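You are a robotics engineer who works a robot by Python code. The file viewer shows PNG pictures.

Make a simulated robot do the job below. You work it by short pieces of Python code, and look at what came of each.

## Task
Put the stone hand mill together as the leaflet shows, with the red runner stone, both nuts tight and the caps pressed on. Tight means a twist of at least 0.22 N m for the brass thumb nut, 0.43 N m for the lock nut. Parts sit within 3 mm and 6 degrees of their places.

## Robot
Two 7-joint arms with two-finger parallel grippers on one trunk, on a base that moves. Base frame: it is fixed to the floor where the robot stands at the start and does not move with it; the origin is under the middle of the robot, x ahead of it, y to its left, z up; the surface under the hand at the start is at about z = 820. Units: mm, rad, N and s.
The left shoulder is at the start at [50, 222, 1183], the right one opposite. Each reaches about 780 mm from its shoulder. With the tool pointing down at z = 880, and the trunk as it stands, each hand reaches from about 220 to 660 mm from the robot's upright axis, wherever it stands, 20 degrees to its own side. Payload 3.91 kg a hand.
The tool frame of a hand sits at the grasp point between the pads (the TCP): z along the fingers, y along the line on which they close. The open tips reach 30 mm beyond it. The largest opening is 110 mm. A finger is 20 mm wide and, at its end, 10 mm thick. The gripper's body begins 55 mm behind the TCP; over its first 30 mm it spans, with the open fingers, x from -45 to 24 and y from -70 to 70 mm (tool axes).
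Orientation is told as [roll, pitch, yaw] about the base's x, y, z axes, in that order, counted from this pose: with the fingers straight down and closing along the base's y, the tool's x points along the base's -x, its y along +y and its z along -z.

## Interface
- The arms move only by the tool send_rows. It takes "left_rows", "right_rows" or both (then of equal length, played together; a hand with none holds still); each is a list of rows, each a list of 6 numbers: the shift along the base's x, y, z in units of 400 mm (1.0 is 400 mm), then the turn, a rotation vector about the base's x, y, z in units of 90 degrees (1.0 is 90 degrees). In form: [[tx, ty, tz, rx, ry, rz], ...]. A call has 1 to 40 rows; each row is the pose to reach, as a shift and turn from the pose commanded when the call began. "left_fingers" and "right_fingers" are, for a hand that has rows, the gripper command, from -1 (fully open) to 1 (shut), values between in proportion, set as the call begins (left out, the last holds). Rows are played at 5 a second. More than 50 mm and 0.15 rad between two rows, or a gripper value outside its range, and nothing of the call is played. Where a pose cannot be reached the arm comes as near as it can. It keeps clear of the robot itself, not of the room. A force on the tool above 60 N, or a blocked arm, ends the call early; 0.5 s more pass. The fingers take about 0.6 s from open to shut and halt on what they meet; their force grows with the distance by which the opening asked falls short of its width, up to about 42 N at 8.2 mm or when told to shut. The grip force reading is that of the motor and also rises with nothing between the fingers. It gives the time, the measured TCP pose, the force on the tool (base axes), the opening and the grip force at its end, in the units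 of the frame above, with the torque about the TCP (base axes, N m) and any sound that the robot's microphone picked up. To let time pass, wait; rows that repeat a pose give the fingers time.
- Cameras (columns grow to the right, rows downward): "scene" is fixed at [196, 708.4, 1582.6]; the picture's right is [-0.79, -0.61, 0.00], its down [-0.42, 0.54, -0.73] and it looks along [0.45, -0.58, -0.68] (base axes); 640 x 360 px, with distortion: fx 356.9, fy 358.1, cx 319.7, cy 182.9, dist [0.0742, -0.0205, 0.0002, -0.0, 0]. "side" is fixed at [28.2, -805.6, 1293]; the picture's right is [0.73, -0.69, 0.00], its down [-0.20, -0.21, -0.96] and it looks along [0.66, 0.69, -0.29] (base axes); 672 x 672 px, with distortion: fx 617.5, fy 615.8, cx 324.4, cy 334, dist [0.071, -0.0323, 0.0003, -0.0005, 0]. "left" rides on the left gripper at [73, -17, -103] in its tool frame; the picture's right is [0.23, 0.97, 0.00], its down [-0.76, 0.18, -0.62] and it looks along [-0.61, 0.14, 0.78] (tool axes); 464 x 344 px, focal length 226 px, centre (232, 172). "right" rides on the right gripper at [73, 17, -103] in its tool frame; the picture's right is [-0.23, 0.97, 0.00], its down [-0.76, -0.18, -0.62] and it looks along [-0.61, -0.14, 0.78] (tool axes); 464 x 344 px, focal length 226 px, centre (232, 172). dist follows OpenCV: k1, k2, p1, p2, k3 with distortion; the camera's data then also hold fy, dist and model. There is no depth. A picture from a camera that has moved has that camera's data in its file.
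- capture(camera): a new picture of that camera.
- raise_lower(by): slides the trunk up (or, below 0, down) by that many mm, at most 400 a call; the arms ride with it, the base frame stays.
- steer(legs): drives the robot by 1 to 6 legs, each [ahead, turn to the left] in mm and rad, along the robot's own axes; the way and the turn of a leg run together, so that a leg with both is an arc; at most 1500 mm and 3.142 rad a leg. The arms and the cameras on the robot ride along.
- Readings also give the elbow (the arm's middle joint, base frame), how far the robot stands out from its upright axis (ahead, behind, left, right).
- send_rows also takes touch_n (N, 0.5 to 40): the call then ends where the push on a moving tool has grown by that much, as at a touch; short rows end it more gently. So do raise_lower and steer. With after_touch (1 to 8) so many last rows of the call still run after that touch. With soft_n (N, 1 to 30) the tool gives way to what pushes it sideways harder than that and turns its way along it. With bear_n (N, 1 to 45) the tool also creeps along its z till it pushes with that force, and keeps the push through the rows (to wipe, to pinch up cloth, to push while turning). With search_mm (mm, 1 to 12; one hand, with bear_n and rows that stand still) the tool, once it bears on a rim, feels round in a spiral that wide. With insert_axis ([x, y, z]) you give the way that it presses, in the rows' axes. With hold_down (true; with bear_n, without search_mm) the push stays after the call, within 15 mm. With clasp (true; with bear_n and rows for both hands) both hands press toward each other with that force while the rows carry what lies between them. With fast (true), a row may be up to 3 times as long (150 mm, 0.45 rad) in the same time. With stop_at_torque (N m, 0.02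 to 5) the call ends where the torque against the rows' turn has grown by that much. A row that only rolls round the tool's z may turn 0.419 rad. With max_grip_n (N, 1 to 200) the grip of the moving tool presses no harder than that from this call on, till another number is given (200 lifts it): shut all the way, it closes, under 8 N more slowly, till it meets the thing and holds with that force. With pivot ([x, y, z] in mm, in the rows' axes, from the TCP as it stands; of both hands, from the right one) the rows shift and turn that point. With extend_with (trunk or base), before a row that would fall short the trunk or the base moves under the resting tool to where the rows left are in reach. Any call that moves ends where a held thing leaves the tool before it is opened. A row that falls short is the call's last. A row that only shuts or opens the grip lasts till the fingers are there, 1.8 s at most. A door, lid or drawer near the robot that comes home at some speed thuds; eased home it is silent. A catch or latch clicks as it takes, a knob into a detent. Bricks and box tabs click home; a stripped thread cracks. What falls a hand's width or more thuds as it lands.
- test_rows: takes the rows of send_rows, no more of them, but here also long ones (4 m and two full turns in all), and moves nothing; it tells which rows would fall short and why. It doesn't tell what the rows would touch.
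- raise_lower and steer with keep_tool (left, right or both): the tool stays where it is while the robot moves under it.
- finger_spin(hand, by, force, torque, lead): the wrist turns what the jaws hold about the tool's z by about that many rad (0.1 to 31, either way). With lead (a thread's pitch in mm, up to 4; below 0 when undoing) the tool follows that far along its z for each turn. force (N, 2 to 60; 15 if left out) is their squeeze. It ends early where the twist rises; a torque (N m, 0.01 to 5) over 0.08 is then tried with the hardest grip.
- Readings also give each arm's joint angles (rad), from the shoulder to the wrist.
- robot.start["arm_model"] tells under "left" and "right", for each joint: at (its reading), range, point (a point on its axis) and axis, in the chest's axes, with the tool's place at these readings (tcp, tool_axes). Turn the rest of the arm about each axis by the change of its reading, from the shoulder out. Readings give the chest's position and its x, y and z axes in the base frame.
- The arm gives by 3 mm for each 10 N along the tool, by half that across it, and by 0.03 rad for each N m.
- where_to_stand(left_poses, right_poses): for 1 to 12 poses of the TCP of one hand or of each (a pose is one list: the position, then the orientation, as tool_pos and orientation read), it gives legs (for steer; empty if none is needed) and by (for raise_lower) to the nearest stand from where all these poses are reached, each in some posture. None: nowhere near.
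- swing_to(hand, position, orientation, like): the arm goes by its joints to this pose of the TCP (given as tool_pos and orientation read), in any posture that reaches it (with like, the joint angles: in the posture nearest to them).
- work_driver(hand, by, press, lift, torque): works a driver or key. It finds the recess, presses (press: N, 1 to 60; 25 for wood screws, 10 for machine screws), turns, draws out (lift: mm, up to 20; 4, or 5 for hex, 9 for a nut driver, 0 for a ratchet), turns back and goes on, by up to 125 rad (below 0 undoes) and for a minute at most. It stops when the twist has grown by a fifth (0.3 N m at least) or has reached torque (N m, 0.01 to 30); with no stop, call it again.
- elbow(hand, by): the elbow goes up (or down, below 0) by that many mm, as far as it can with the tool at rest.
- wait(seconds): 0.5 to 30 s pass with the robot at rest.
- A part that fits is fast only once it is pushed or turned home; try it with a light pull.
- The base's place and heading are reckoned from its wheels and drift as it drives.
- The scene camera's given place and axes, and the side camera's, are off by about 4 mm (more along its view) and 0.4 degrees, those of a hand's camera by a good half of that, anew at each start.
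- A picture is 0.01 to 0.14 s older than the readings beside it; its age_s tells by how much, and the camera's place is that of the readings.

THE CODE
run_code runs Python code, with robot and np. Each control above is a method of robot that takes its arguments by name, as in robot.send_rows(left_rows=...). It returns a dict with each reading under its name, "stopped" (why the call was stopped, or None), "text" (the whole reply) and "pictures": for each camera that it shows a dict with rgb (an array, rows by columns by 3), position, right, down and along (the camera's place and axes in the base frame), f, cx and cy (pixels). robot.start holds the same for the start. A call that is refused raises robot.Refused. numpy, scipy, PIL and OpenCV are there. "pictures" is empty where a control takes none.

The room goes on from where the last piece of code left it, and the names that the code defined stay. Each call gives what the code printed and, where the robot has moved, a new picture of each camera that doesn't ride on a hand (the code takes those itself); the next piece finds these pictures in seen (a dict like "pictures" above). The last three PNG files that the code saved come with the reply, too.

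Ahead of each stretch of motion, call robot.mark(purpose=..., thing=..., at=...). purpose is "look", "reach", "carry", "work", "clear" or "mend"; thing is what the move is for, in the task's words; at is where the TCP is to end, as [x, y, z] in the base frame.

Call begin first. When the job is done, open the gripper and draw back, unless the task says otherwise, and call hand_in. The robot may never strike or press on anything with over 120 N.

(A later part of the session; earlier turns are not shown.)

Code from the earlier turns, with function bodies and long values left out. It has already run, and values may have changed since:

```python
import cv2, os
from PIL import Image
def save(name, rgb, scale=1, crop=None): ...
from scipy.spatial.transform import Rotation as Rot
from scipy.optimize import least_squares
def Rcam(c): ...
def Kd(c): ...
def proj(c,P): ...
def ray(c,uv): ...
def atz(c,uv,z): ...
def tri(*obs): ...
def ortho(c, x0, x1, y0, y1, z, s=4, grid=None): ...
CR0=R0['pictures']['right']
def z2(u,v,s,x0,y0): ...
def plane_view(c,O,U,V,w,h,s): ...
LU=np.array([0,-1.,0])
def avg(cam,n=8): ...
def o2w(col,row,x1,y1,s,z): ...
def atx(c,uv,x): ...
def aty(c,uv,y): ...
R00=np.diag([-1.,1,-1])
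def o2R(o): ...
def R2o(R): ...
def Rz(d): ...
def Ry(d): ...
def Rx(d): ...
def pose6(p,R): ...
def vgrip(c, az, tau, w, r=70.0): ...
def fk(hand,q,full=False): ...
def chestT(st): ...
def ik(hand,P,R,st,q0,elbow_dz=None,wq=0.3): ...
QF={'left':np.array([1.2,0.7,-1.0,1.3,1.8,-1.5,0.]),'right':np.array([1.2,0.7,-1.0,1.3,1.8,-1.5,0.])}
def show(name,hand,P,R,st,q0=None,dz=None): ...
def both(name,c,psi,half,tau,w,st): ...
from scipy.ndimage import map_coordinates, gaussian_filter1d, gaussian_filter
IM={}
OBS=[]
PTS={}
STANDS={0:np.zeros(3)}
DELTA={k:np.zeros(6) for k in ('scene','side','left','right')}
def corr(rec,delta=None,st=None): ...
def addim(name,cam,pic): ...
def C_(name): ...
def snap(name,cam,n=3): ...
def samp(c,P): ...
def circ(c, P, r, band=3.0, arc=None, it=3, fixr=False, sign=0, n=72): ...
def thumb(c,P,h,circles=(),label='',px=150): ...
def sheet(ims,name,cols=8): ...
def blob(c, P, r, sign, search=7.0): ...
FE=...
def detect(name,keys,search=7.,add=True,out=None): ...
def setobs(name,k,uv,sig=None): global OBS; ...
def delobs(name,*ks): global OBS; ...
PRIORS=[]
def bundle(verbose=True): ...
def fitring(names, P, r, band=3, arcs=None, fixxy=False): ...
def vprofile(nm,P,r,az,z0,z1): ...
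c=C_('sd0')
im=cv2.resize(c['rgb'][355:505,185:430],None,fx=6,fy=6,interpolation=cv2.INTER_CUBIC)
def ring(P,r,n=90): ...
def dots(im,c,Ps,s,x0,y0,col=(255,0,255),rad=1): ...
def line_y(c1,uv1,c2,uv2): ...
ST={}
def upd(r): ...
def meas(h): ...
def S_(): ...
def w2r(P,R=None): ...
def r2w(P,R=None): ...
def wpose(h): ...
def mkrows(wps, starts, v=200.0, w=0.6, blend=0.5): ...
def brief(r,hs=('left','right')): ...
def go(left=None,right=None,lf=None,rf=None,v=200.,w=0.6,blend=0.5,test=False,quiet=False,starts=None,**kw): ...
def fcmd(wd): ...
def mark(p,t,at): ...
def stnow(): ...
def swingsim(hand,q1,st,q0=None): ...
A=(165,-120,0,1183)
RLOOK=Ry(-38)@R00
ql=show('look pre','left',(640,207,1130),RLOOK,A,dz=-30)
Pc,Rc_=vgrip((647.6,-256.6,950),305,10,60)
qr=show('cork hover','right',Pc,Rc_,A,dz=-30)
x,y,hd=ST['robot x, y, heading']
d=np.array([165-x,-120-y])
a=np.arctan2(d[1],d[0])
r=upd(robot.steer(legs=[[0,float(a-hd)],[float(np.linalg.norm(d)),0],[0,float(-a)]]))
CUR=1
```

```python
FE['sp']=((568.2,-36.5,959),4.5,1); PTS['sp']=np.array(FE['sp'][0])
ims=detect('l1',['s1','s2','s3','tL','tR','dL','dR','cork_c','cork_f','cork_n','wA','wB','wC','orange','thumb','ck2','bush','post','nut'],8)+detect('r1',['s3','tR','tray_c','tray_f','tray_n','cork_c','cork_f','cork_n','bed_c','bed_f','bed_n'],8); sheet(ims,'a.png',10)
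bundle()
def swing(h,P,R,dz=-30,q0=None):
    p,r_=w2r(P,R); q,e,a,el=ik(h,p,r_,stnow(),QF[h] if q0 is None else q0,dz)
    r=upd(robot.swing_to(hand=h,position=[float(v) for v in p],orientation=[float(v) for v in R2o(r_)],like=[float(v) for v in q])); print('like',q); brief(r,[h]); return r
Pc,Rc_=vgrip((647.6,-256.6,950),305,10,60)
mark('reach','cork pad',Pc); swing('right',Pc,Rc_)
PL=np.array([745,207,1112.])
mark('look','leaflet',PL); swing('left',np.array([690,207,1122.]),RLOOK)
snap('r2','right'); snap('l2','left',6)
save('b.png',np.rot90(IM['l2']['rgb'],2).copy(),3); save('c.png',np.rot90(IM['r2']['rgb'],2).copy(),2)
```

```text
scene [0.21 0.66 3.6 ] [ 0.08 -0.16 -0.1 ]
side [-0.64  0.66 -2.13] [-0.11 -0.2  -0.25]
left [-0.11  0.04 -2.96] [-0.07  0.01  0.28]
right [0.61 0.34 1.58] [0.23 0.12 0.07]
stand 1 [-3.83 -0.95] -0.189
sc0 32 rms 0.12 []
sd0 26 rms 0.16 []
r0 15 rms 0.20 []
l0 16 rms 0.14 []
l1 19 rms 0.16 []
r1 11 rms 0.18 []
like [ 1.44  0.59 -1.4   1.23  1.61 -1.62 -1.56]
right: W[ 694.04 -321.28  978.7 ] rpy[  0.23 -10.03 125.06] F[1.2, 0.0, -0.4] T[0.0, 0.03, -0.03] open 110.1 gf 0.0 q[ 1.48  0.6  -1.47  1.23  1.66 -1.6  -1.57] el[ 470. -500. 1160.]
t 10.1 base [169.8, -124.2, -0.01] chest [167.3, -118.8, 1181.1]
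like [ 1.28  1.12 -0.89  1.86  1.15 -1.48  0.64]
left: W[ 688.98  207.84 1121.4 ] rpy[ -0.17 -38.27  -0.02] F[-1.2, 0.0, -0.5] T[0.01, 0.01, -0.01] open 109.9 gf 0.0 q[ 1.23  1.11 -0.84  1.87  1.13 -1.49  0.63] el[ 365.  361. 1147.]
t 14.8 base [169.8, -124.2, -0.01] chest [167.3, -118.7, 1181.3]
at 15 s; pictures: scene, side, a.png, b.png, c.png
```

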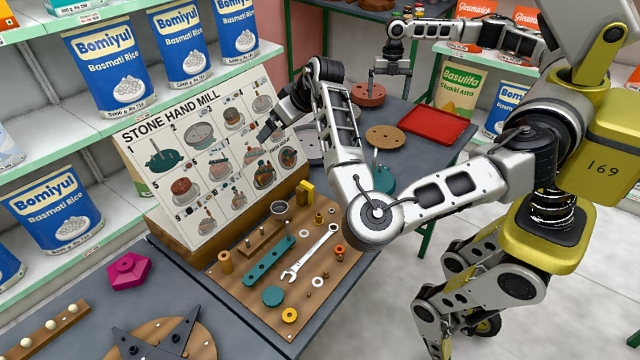

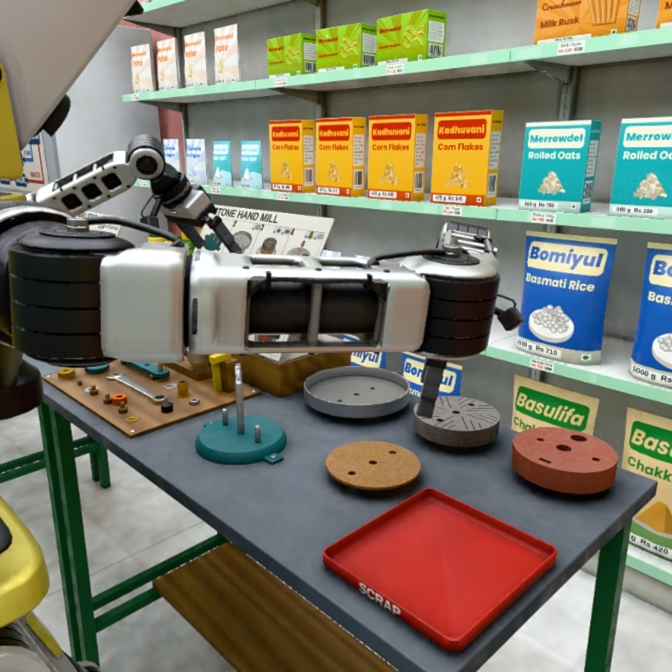

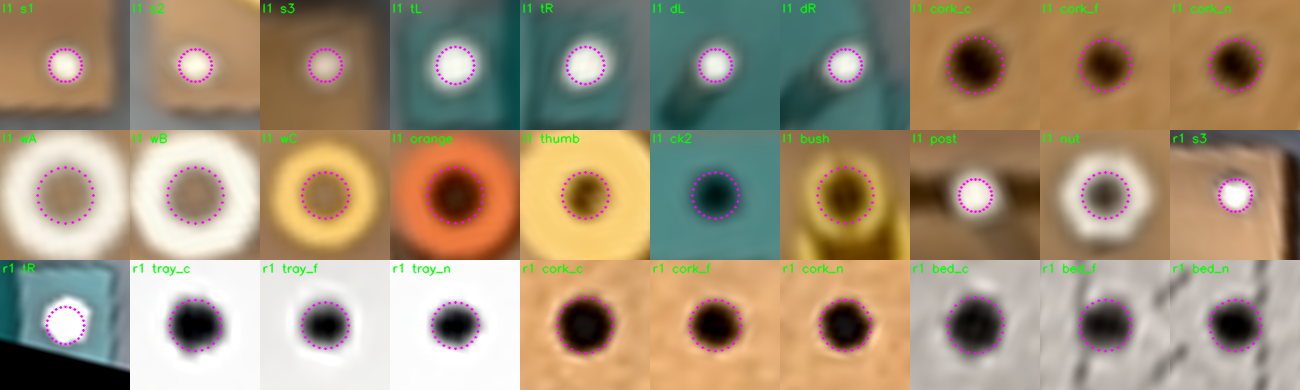

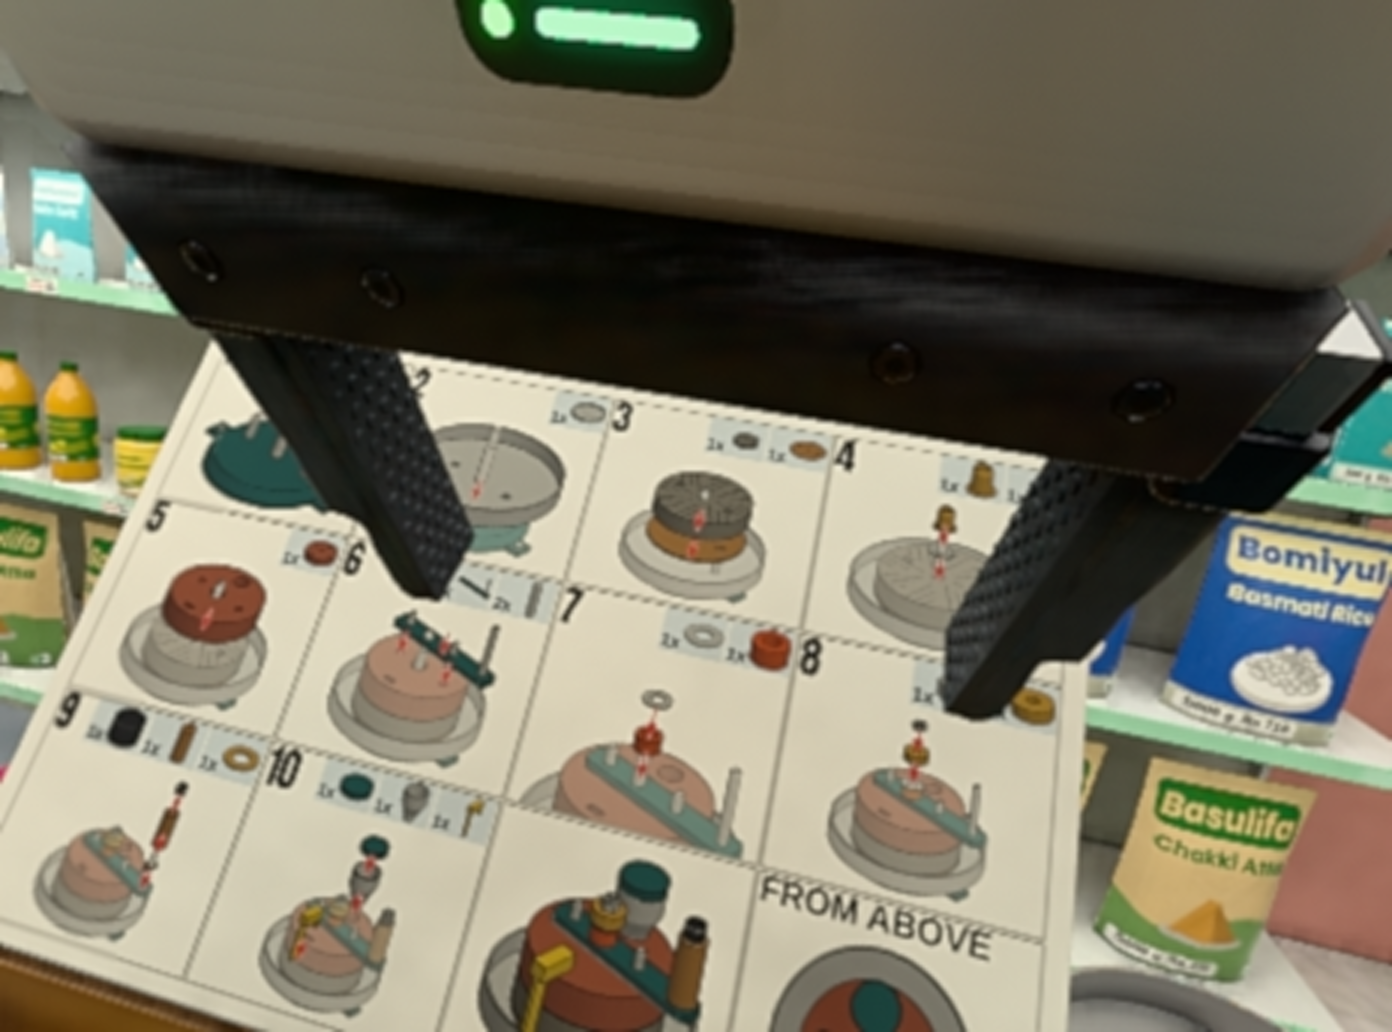

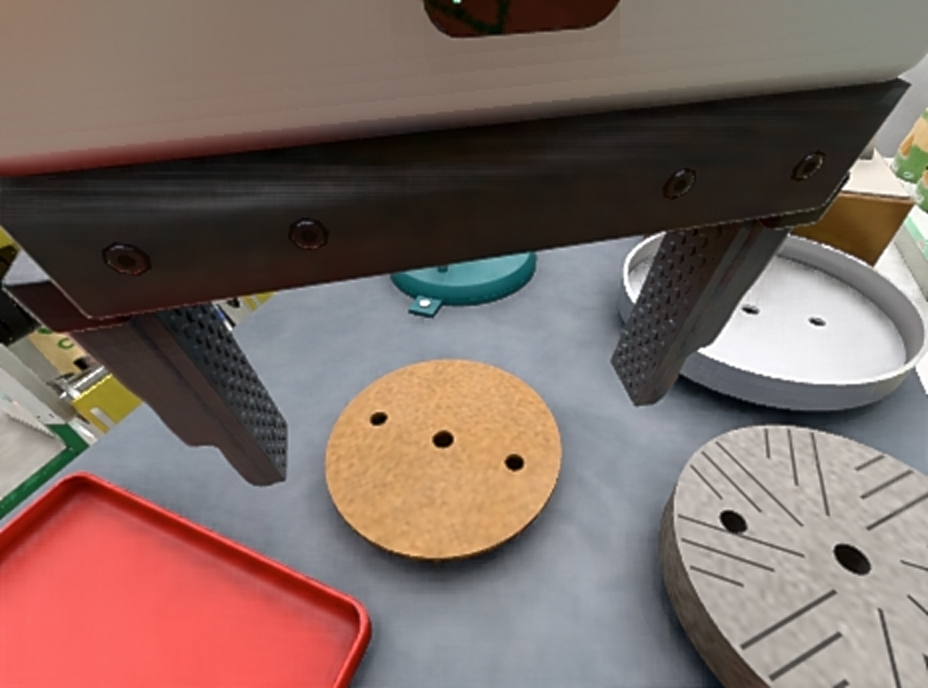

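```python
ims=detect('r2',['tR','tray_c','tray_f','cork_c','cork_f','cork_n','bed_c','bed_n'],6)
bundle()
c=C_('l2')
TRc=tri((C_('sc0'),z2(810,70,5,100,50)),(C_('sd0'),z2(1216,115,4,30,190)))[0]; BRc=tri((C_('sc0'),z2(1037,555,5,100,50)),(C_('sd0'),z2(998,688,4,30,190)))[0]
LV=BRc-TRc; LV[1]=0; LH=np.linalg.norm(LV); LV/=LH; LO=np.array([TRc[0],TRc[1]+420,TRc[2]]); print(TRc,BRc)
Image.fromarray(plane_view(c,LO,LU,LV,420,LH,3.5)).save('a.png')
Image.fromarray(plane_view(c,LO+LU*100+LV*100,LU,LV,220,LH-100,6.5)).save('b.png')
for k,r0 in (('wA',13),('wB',14),('wC',11)):
    for nm in ('l1','sc0','l0'):
        print(k,nm,circ(C_(nm),PTS[k],r0,3),circ(C_(nm),PTS[k],5.5,2.5)[1])
        ims.append(thumb(C_(nm),PTS[k],18,[],nm+k,130))
sheet(ims,'c.png',9)
```

```text
scene [ 0.34 -0.2   5.55] [ 0.11 -0.17 -0.08]
side [-1.13 -0.09 -0.32] [-0.07 -0.23 -0.26]
left [-0.82  0.3  -2.  ] [-0.08  0.04  0.27]
right [-0.17  0.2   2.59] [0.25 0.04 0.04]
stand 1 [-4.24 -0.75] -0.177
sc0 32 rms 0.13 []
sd0 26 rms 0.18 []
r0 15 rms 0.22 []
l0 16 rms 0.15 []
l1 19 rms 0.16 []
r1 11 rms 0.18 []
r2 8 rms 0.20 []
[ 885.29   67.7  1155.34] [737.7   66.74 894.6 ]
wA l1 (array([602.61, 248.52, 831.87]), np.float64(13.862863320075462), 0.1231257382352755) 6.1723315103554866
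wA sc0 (array([602.91, 249.42, 831.87]), np.float64(13.16634067187237), 0.13267995358641738) 7.218728114650739
wA l0 (array([602.62, 248.79, 831.87]), np.float64(13.76686013351333), 0.30427859438353266) 6.106340317469914
wB l1 (array([484.93, 341.03, 831.88]), np.float64(14.021962719535939), 0.2663618296999868) 6.17505177073281
wB sc0 (array([484.96, 341.66, 831.88]), np.float64(13.583787434352903), 0.1779910784147951) 6.552810837161511
wB l0 (array([485.27, 341.05, 831.88]), np.float64(13.959981273768037), 0.13078243933819245) 6.140789876228714
wC l1 (array([474.81, 157.32, 831.75]), np.float64(10.77598187760421), 0.11089166276276519) 5.41116323474337
wC sc0 (array([474.98, 157.37, 831.75]), np.float64(10.29636187102846), 0.2748536934025525) 5.962480113498889
wC l0 (array([475.22, 157.01, 831.75]), np.float64(10.52618677363885), 0.2103237531507247) 5.3795519533120295
at 15 s; pictures: a.png, b.png, c.png
```

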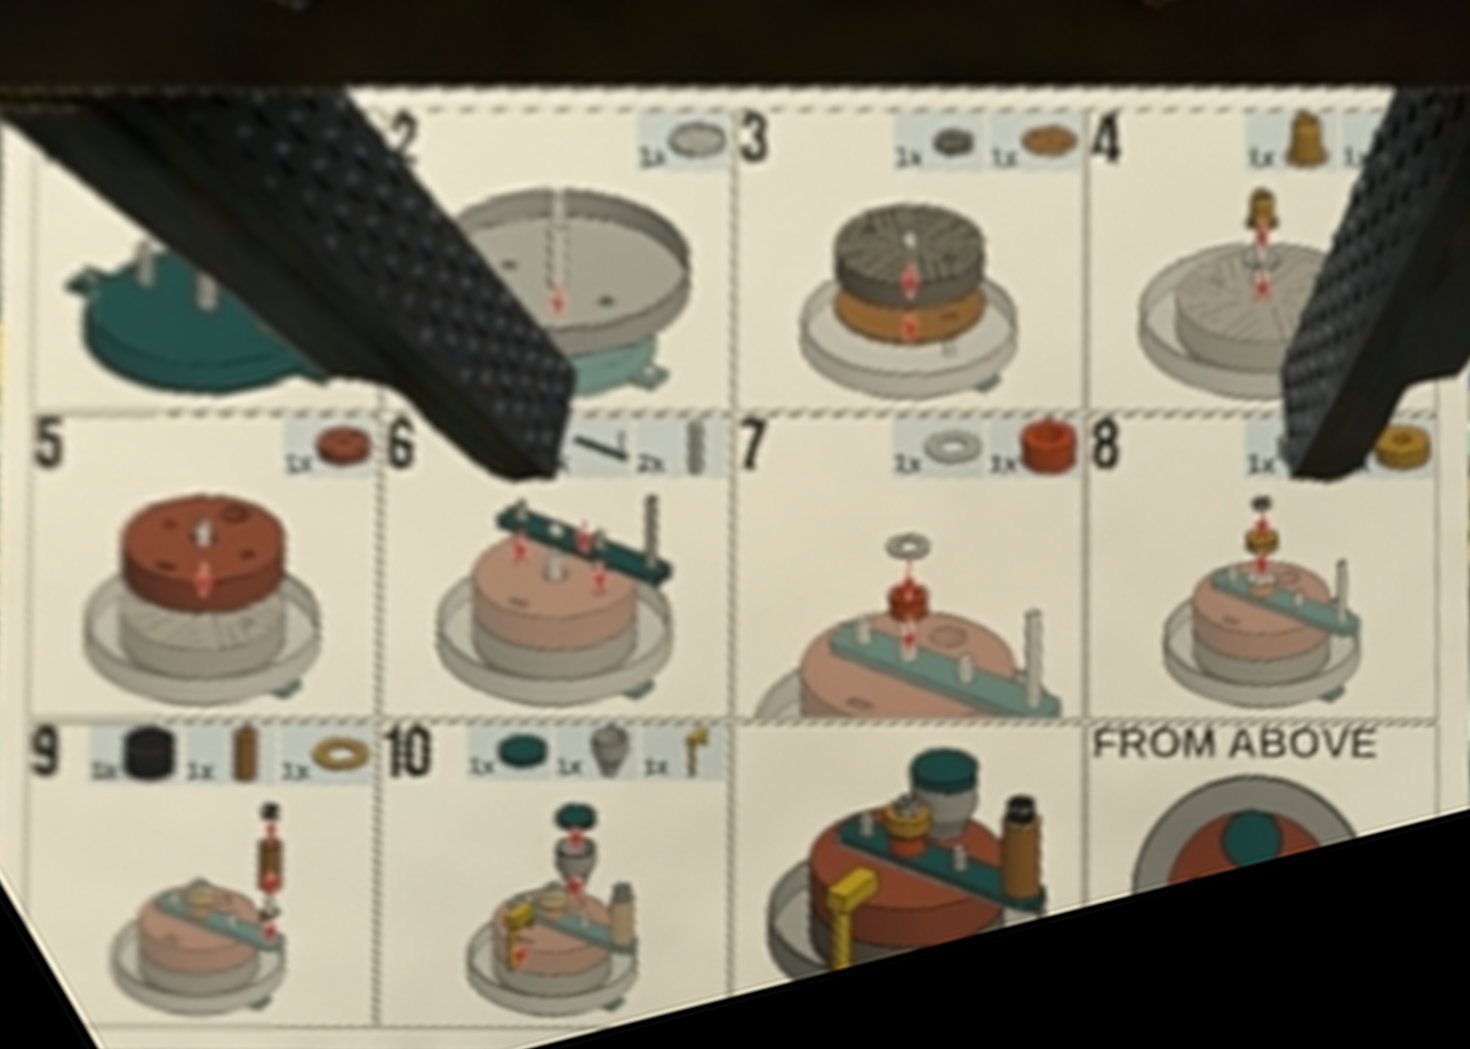

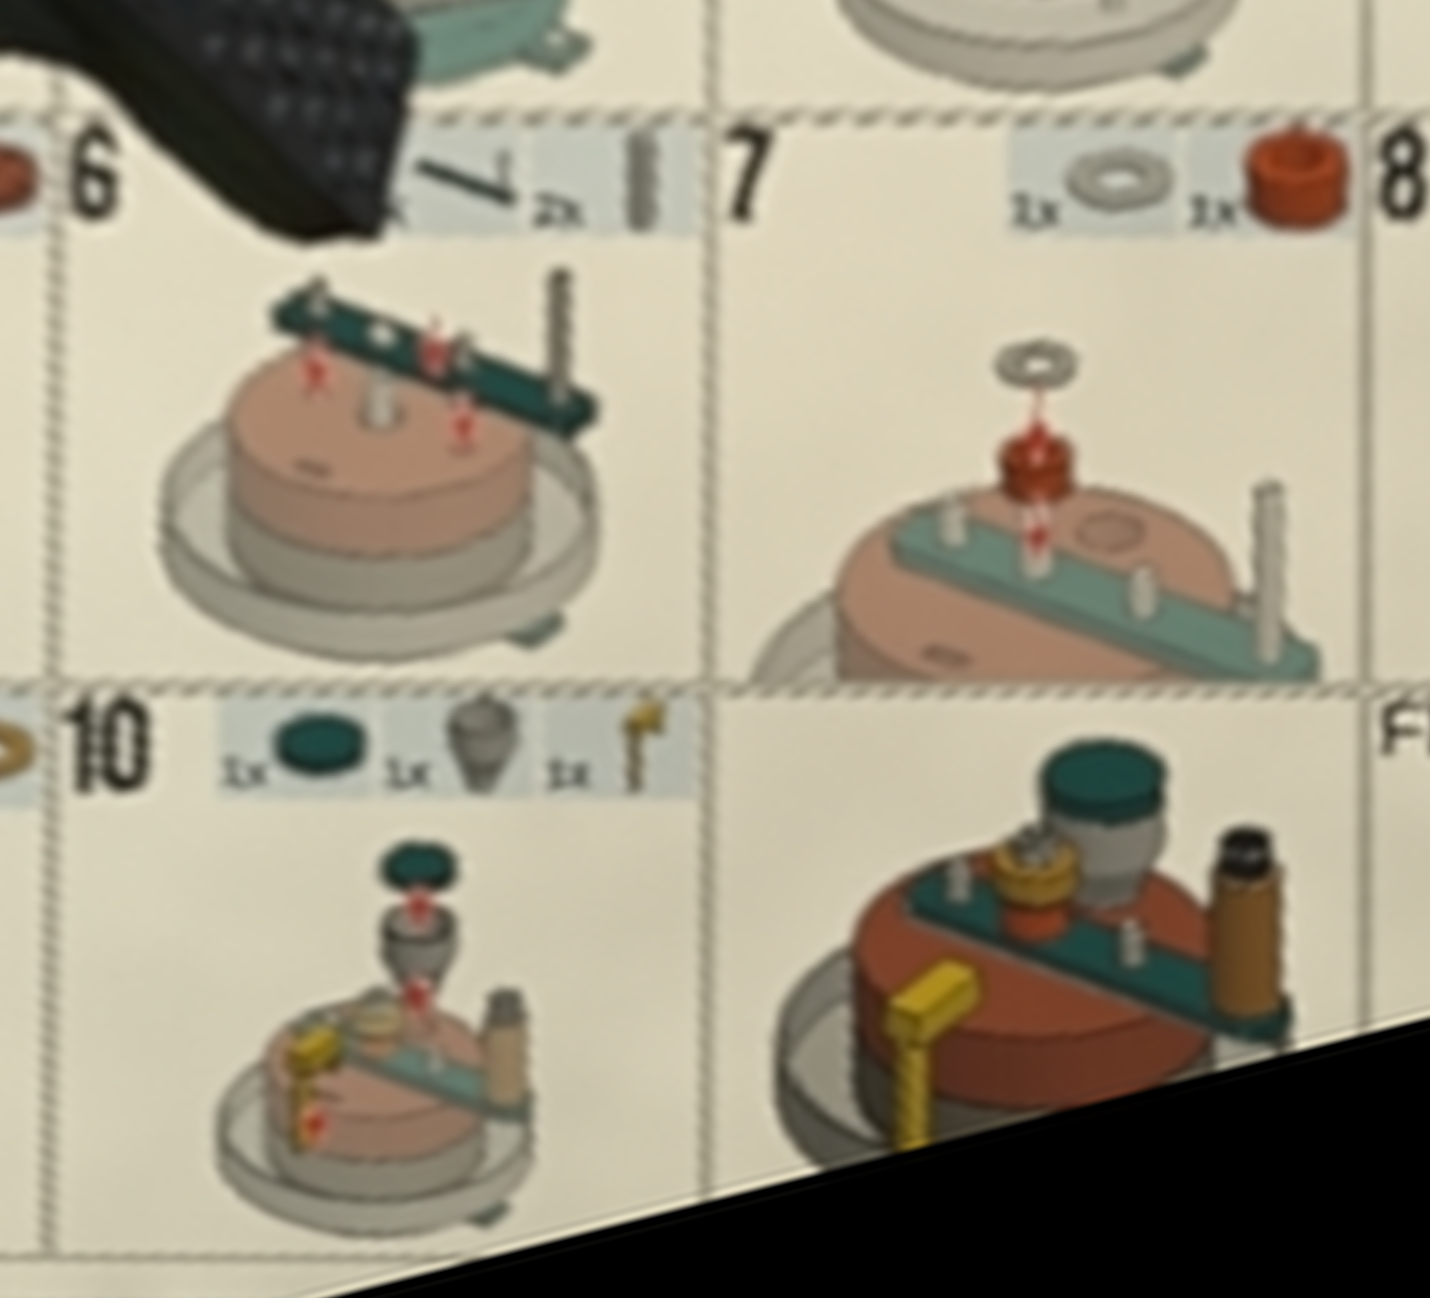

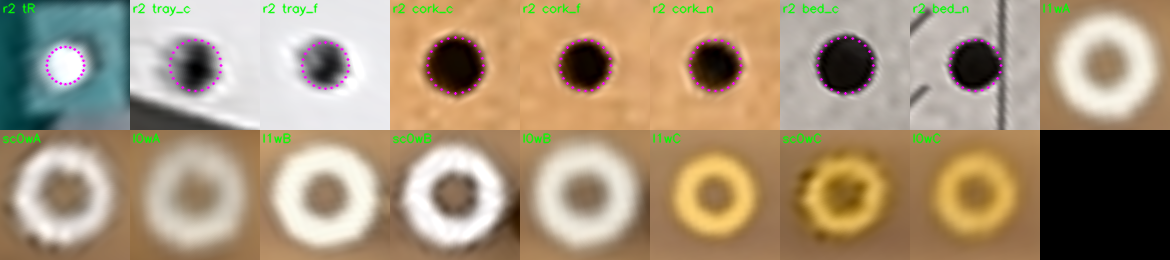

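```python
TC=PTS['tray_c'].copy(); print(TC,PTS['tray_f'],PTS['tray_n'])
RT=Rz(90)@R00
mark('reach','flour tray',(TC[0]-98.5,TC[1],915))
go(left=[((722,108,1118),RLOOK)],v=180)
snap('l3','left',6)
go(left=[((705,10,1040),Rz(45)@Ry(-15)@R00),((TC[0]-98.5,TC[1],960),RT),((TC[0]-98.5,TC[1],915),RT,100)],lf=fcmd(30),w=0.7)
snap('l4','left')
Image.fromarray(plane_view(C_('l3'),LO+LU*200+LV*20,LU,LV,220,LH-20,5)).save('a.png')
save('b.png',np.rot90(IM['l4']['rgb'],2).copy(),3)
```

```text
[823.6  -57.54 839.95] [868.39 -57.64 839.98] [778.23 -57.42 839.98]
left: W[ 723.52  107.76 1119.8 ] rpy[  0.52 -37.87  -0.23] F[-0.9, 1.1, 0.4] T[-0.03, 0.0, 0.01] open 109.9 gf 0.0 q[ 1.31  0.8  -0.94  1.79  0.96 -1.6   0.79] el[ 440.  301. 1140.]
  | left joints allow a turn about the tool's z of: [3.84, -2.793]
t 16.3 base [169.8, -124.2, -0.01] chest [168.0, -119.7, 1185.2]
left: W[724.4  -57.75 913.6 ] rpy[ 0.    0.29 90.29] F[0.7, -0.9, -0.3] T[0.01, -0.02, 0.02] open 30.1 gf 0.1 q[ 1.24  0.15 -1.2   0.96  1.12 -1.63  2.32] el[ 503.  123. 1094.]
  | left joints allow a turn about the tool's z of: [5.236, -0.698]
t 20.2 base [169.8, -124.2, -0.01] chest [168.7, -119.1, 1182.7]
at 20 s; pictures: scene, side, a.png, b.png
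```

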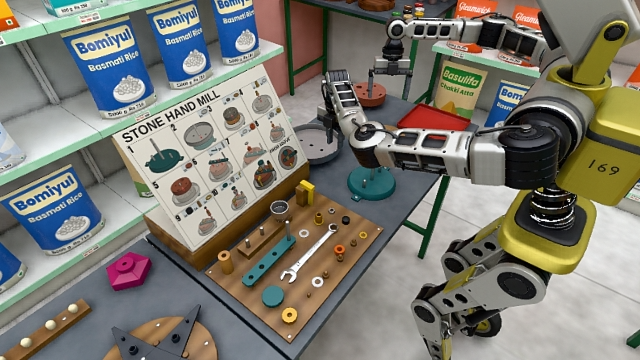

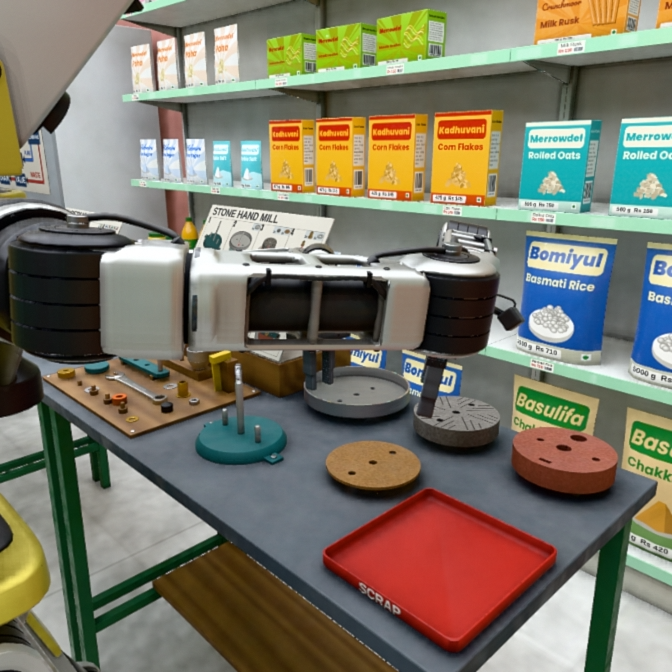

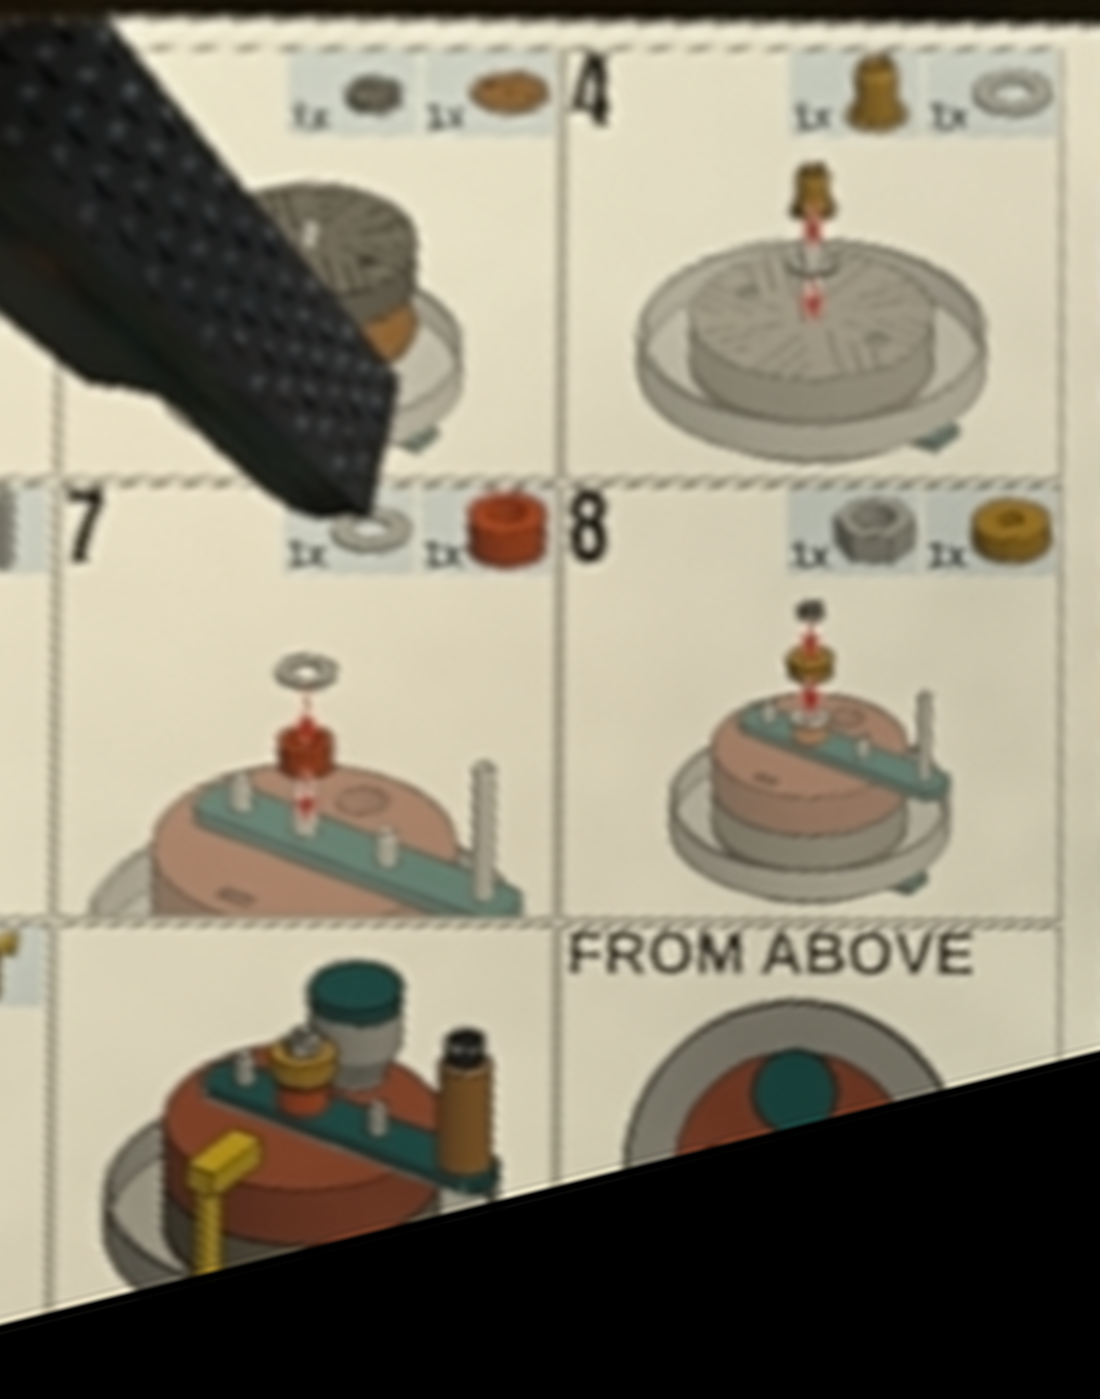

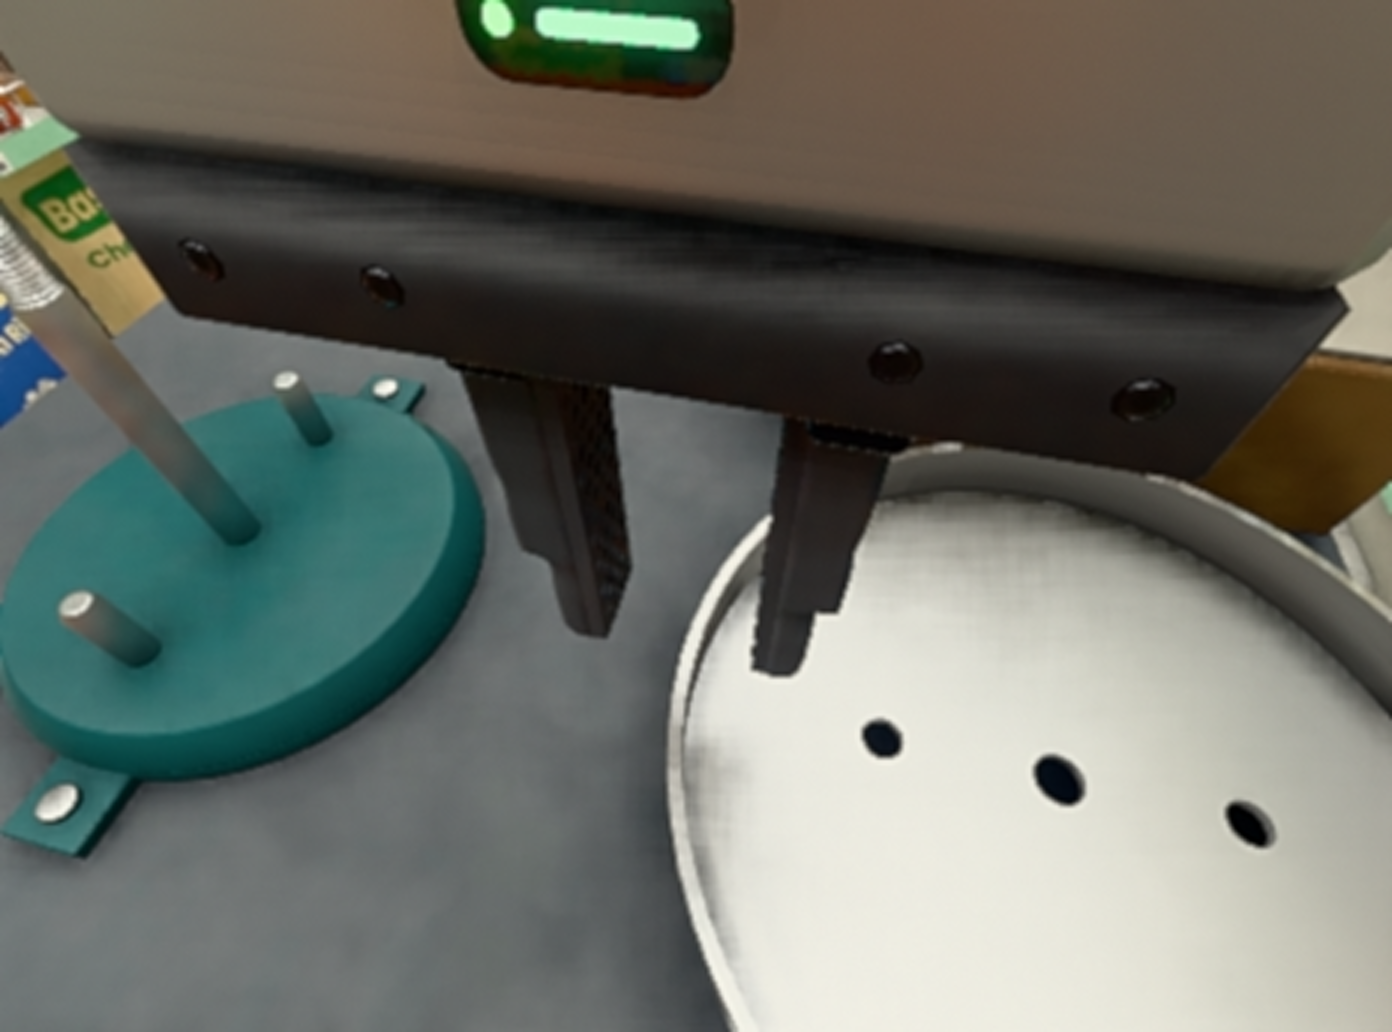

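```python
IMD={}
_corr0=corr
def corr(rec,delta=None,st=None,dn=None):
    d=(DELTA[rec['cam']] if delta is None else delta)+(IMD.get(rec.get('name'),0) if dn is None else dn)
    return _corr0(rec,d,st)
for k in IM: IM[k]['name']=k
def addim(name,cam,pic):
    r=dict(pic); r['cam']=cam; r['stand']=CUR; r['name']=name
    if cam in('left','right'): r['tool']=meas(cam); r['open']=ST[cam+'_opening']
    IM[name]=r; IMD.pop(name,None); return r
IM['l4']['tool']=meas('left'); IM['l4']['open']=ST['left_opening']; IM['r2']['tool']=meas('right'); IM['r2']['open']=ST['right_opening']
def bundle(verbose=True,only=None):
    keys=sorted({o[1] for o in OBS}); cams=list(DELTA); sts=[s for s in STANDS if s!=0]
    byim={}
    for o in OBS: byim.setdefault(o[0],[]).append(o)
    hims=[n for n in byim if IM[n]['cam'] in('left','right')]
    x0=np.concatenate([DELTA[c] for c in cams]+[STANDS[s] for s in sts]+[IMD.get(n,np.zeros(6)) for n in hims]+[PTS[k] for k in keys])
    P0={k:PTS[k].copy() for k in keys}
    i1=24; i2=i1+3*len(sts); i3=i2+6*len(hims)
    def unpack(x):
        D={c:x[6*i:6*i+6] for i,c in enumerate(cams)}
        S={0:np.zeros(3)}; S.update({s:x[i1+3*i:i1+3*i+3] for i,s in enumerate(sts)})
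        return D,S,{n:x[i2+6*i:i2+6*i+6] for i,n in enumerate(hims)},{k:x[i3+3*i:i3+3*i+3] for i,k in enumerate(keys)}
    UV={n:np.array([o[2] for o in os_]) for n,os_ in byim.items()}; SG={n:np.array([o[3] for o in os_])[:,None] for n,os_ in byim.items()}
    sN=np.array([.35,.35,.35,.001,.001,.001])
    def f(x):
        D,S,N,P=unpack(x); r=[]
        for nm,os_ in byim.items():
            rec=IM[nm]; c=corr(rec,D[rec['cam']],S[rec['stand']],N.get(nm,0))
            r.append(((proj(c,np.array([P[o[1]] for o in os_]))-UV[nm])/SG[nm]).ravel())
        for c in cams:
            k=1 if c in('scene','side') else 0.55
            r.append(D[c]/np.array([3*k,3*k,5*k,0.005*k,0.005*k,0.005*k]))
        for s in sts: r.append(S[s]/np.array([15,15,0.02]))
        for n in hims: r.append(N[n]/sN)
        r.append((x[i3:]-x0[i3:])/30)
        for g in PRIORS: r.append(np.atleast_1d(g(P)))
        for g in DPRIORS: r.append(np.atleast_1d(g(D)))
        return np.concatenate(r)
    xs=np.concatenate([np.tile([1,1,1,.002,.002,.002],4),np.tile([1,1,.002],len(sts)),np.tile(sN,len(hims)),np.ones(3*len(keys))])
    s=least_squares(f,x0,loss='soft_l1',f_scale=2.,x_scale=xs,max_nfev=10,ftol=1e-4)
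    D,S,N,P=unpack(s.x)
    for c in cams: DELTA[c]=D[c].copy()
    for t in sts: STANDS[t]=S[t].copy()
    for n in hims: IMD[n]=N[n].copy()
    for k in keys: PTS[k]=P[k].copy()
    if verbose:
        for c in cams: print(c,DELTA[c][:3],np.degrees(DELTA[c][3:]))
        for t in sts[-2:]: print('stand',t,STANDS[t][:2],np.degrees(STANDS[t][2]).round(3))
        for nm,os_ in byim.items():
            if only and nm not in only: continue
            e=np.array([proj(C_(nm),PTS[o[1]])-o[2] for o in os_]); n=np.linalg.norm(e,axis=1)
            print(nm,len(os_),'rms %.2f'%np.sqrt((n**2).mean()),IMD[nm][:3] if nm in IMD else '',np.degrees(IMD[nm][3:]) if nm in IMD else '',[(o[1],round(float(v),1)) for o,v in zip(os_,n) if v>0.8])
    return s
DPRIORS=[]
def detectc(name,keys,search=5.):
    c=C_(name); ims=[]
    for k in keys:
        Q=blob(c,PTS[k],FE[k][1],FE[k][2],search); Q2,rr,e=circ(c,Q,FE[k][1],2.,sign=-FE[k][2])
        if e>0.35 or np.linalg.norm(Q2-Q)>1.5: Q2=Q
        ims.append(thumb(c,Q2,max(12,FE[k][1]*2),[(Q2,rr)],'%s %s %.1f'%(name,k,2*rr),130)); setobs(name,k,proj(c,Q2),0.25)
    return ims
ims=detectc('l4',['tray_c','tray_f','tray_n','tL','tR','dL','dR'])+detectc('r2',['cork_c','cork_f','cork_n','bed_c','bed_n'])+detect('l2',[],5)
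setobs('sd0','sp',z2(318,57,6,185,355),0.6); setobs('sc0','sp',z2(687,583,8,290,75),0.6); setobs('r0','sp',proj(CR0,(641.5,-44,840)),0.6); ims+=detect('l1',['sp'],5)
sheet(ims,'a.png',7); bundle()
for k in ('tray_c','tray_n','tray_f','dL','dR','sp','tL','tR','cork_c'): print(k,PTS[k])
def toolcam(name):
    rec=IM[name]; c=_corr0(rec,DELTA[rec['cam']],np.zeros(3)); P,R=rec['tool']
    c['position']=R.T@(c['position']-P)
    for k in('right','down','along'): c[k]=R.T@c[k]
    return c
def handview(name,fn,extra=(),s=4,crop=(130,80,330,230)):
    c=toolcam(name); w=IM[name]['open']/2; im=cv2.resize(c['rgb'][crop[1]:crop[3],crop[0]:crop[2]],None,fx=s,fy=s,interpolation=cv2.INTER_CUBIC)
    for sg in(-1,1):
        dots(im,c,[(10,sg*w,z) for z in np.arange(-30,31,5)]+[(-10,sg*w,z) for z in np.arange(-30,31,5)]+[(10,sg*(w+t),30) for t in(5,10)]+[(x,sg*w,30) for x in(-5,0,5)],s,crop[0],crop[1],(255,0,255),1.5)
    for Ps,col in extra: dots(im,C_(name),Ps,s,crop[0],crop[1],col,1.2)
    im=np.rot90(im,2).copy()
    if fn: Image.fromarray(im).save(fn)
    return im
handview('l4','b.png',[(ring(PTS['tray_c']+[0,0,21],100,200),(0,255,0)),(ring(PTS['tray_c']+[0,0,21],97,200),(0,255,0))],s=6)
handview('r2','c.png',s=4,crop=(80,80,400,240))
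print(toolcam('l4')['position'],toolcam('r2')['position'])
```

```text
scene [-0.64  0.31  5.21] [ 0.06 -0.2  -0.07]
side [-0.1   0.23  0.16] [-0.1  -0.19 -0.22]
left [ 0.73 -0.25 -2.04] [0.04 0.16 0.23]
right [0.01 0.47 2.51] [0.24 0.06 0.06]
stand 1 [-4.2  -1.37] -0.056
sc0 33 rms 0.13   []
sd0 27 rms 0.16   []
r0 16 rms 0.16 [ 0.08  0.15 -0.1 ] [ 0.04  0.01 -0.02] []
l0 16 rms 0.12 [-0.02 -0.1  -0.11] [-0.04  0.01  0.04] []
l1 20 rms 0.15 [-0.11  0.23 -0.06] [ 0.04  0.02 -0.01] []
r1 11 rms 0.12 [ 0.02 -0.04 -0.04] [-0.  0. -0.] []
r2 8 rms 0.19 [-0.1  -0.08  0.17] [-0.01 -0.01  0.03] []
l4 7 rms 0.10 [ 0.17 -0.13  0.14] [-0.   -0.01 -0.  ] []
tray_c [823.51 -57.63 840.38]
tray_n [778.42 -57.54 840.4 ]
tray_f [868.51 -57.71 840.41]
dL [568.86   8.14 866.54]
dR [568.59 -81.86 866.57]
sp [568.89 -37.04 959.41]
tL [569.21  47.89 829.25]
tR [ 568.13 -121.72  829.25]
cork_c [ 648.35 -257.18  841.66]
[  74.97  -19.22 -104.97] [  71.19   17.51 -100.21]
at 20 s; pictures: a.png, b.png, c.png
```

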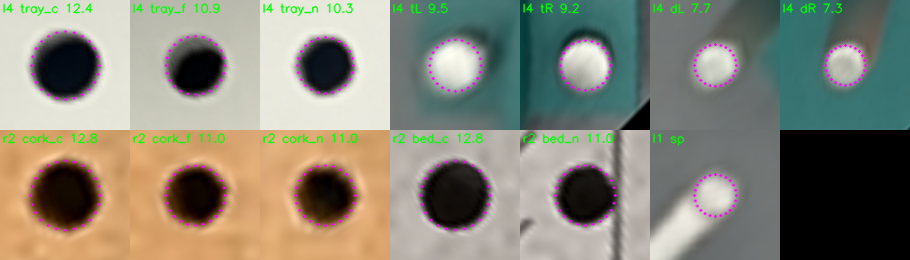

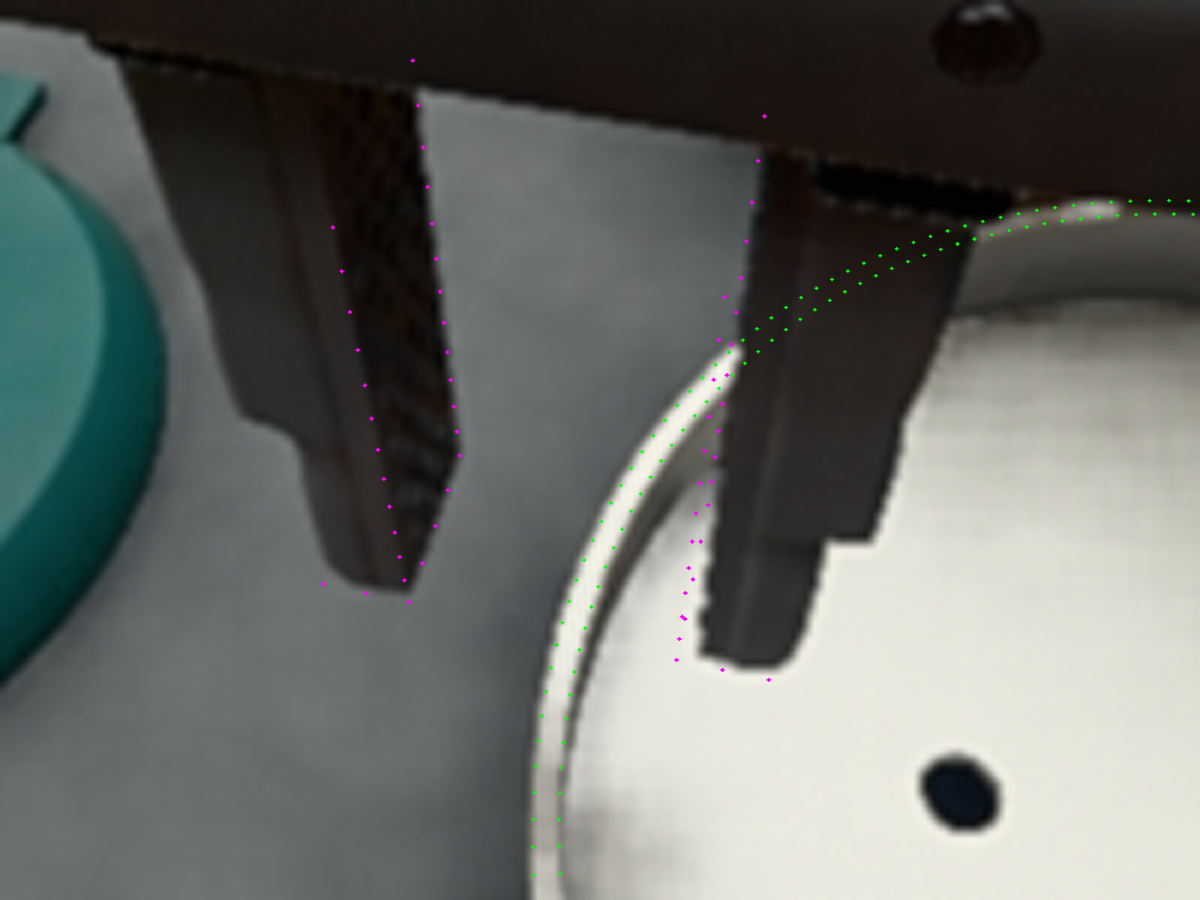

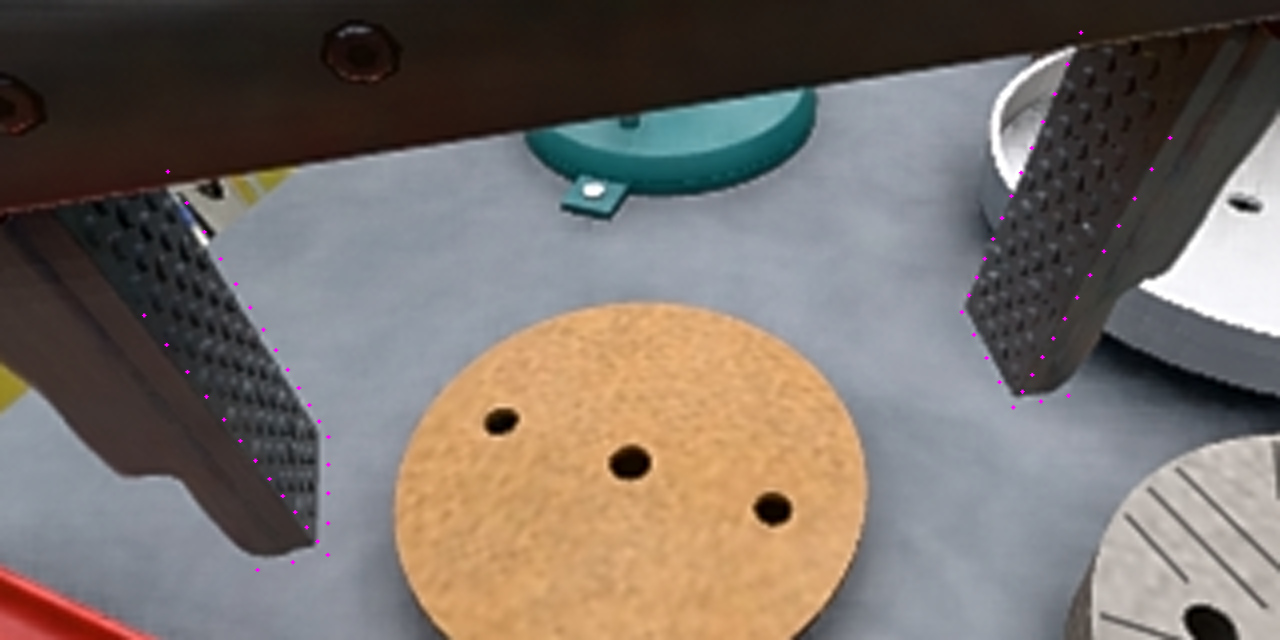

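```python
def nomcam(name):
    rec=IM[name]; c=dict(rec); P,R=rec['tool']; c['position']=R.T@(rec['position']-P)
    for k in('right','down','along'): c[k]=R.T@rec[k]
    return c
NOM={'left':nomcam('l4'),'right':nomcam('r2')}
for h in NOM: print(h,NOM[h]['position'],Rcam(NOM[h]).round(4).tolist())
def tcam(h,nm=None,d=None):
    c=_corr0(dict(NOM[h],stand=0),DELTA[h] if d is None else d,np.zeros(3))
    if nm: c['rgb']=IM[nm]['rgb']
    return c
out=[]
for h,nm in(('left','l0'),('right','r0')):
    im=plane_view(tcam(h,nm),np.array([24,70,-90.]),np.array([0,-1.,0]),np.array([0,0,1.]),140,45,10)
    out.append(np.clip(im.astype(float)*1.6,0,255).astype(np.uint8))
Image.fromarray(np.vstack(out)).save('a.png')
def crop(nm,u,v,h=14,s=12,g=1.0):
    im=IM[nm]['rgb'][v-h:v+h,u-h:u+h]; im=(255*(im/255.)**g).astype(np.uint8)
    im=cv2.resize(im,None,fx=s,fy=s,interpolation=cv2.INTER_CUBIC); cv2.putText(im,f'{nm} {u-h},{v-h}',(2,12),0,0.45,(0,255,0),1); return im
cs=[]
for h,nm,w in(('left','l1',55),('left','l4',15),('right','r1',55),('right','r0',55)):
    for sg in(-1,1):
        u,v=proj(tcam(h),np.array([0,sg*(w+1),29.])).round().astype(int); cs.append(crop(nm,u,v,20,8,0.6))
sheet(cs,'b.png',4)
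```

```text
left [  73.38  -19.6  -103.53] [[0.2244, 0.9745, 0.001], [-0.7625, 0.1762, -0.6225], [-0.6068, 0.1389, 0.7826]]
right [  73.07   17.94 -101.87] [[-0.2269, 0.9739, -0.0008], [-0.7599, -0.1776, -0.6253], [-0.6091, -0.1413, 0.7804]]
at 20 s; pictures: a.png, b.png
```

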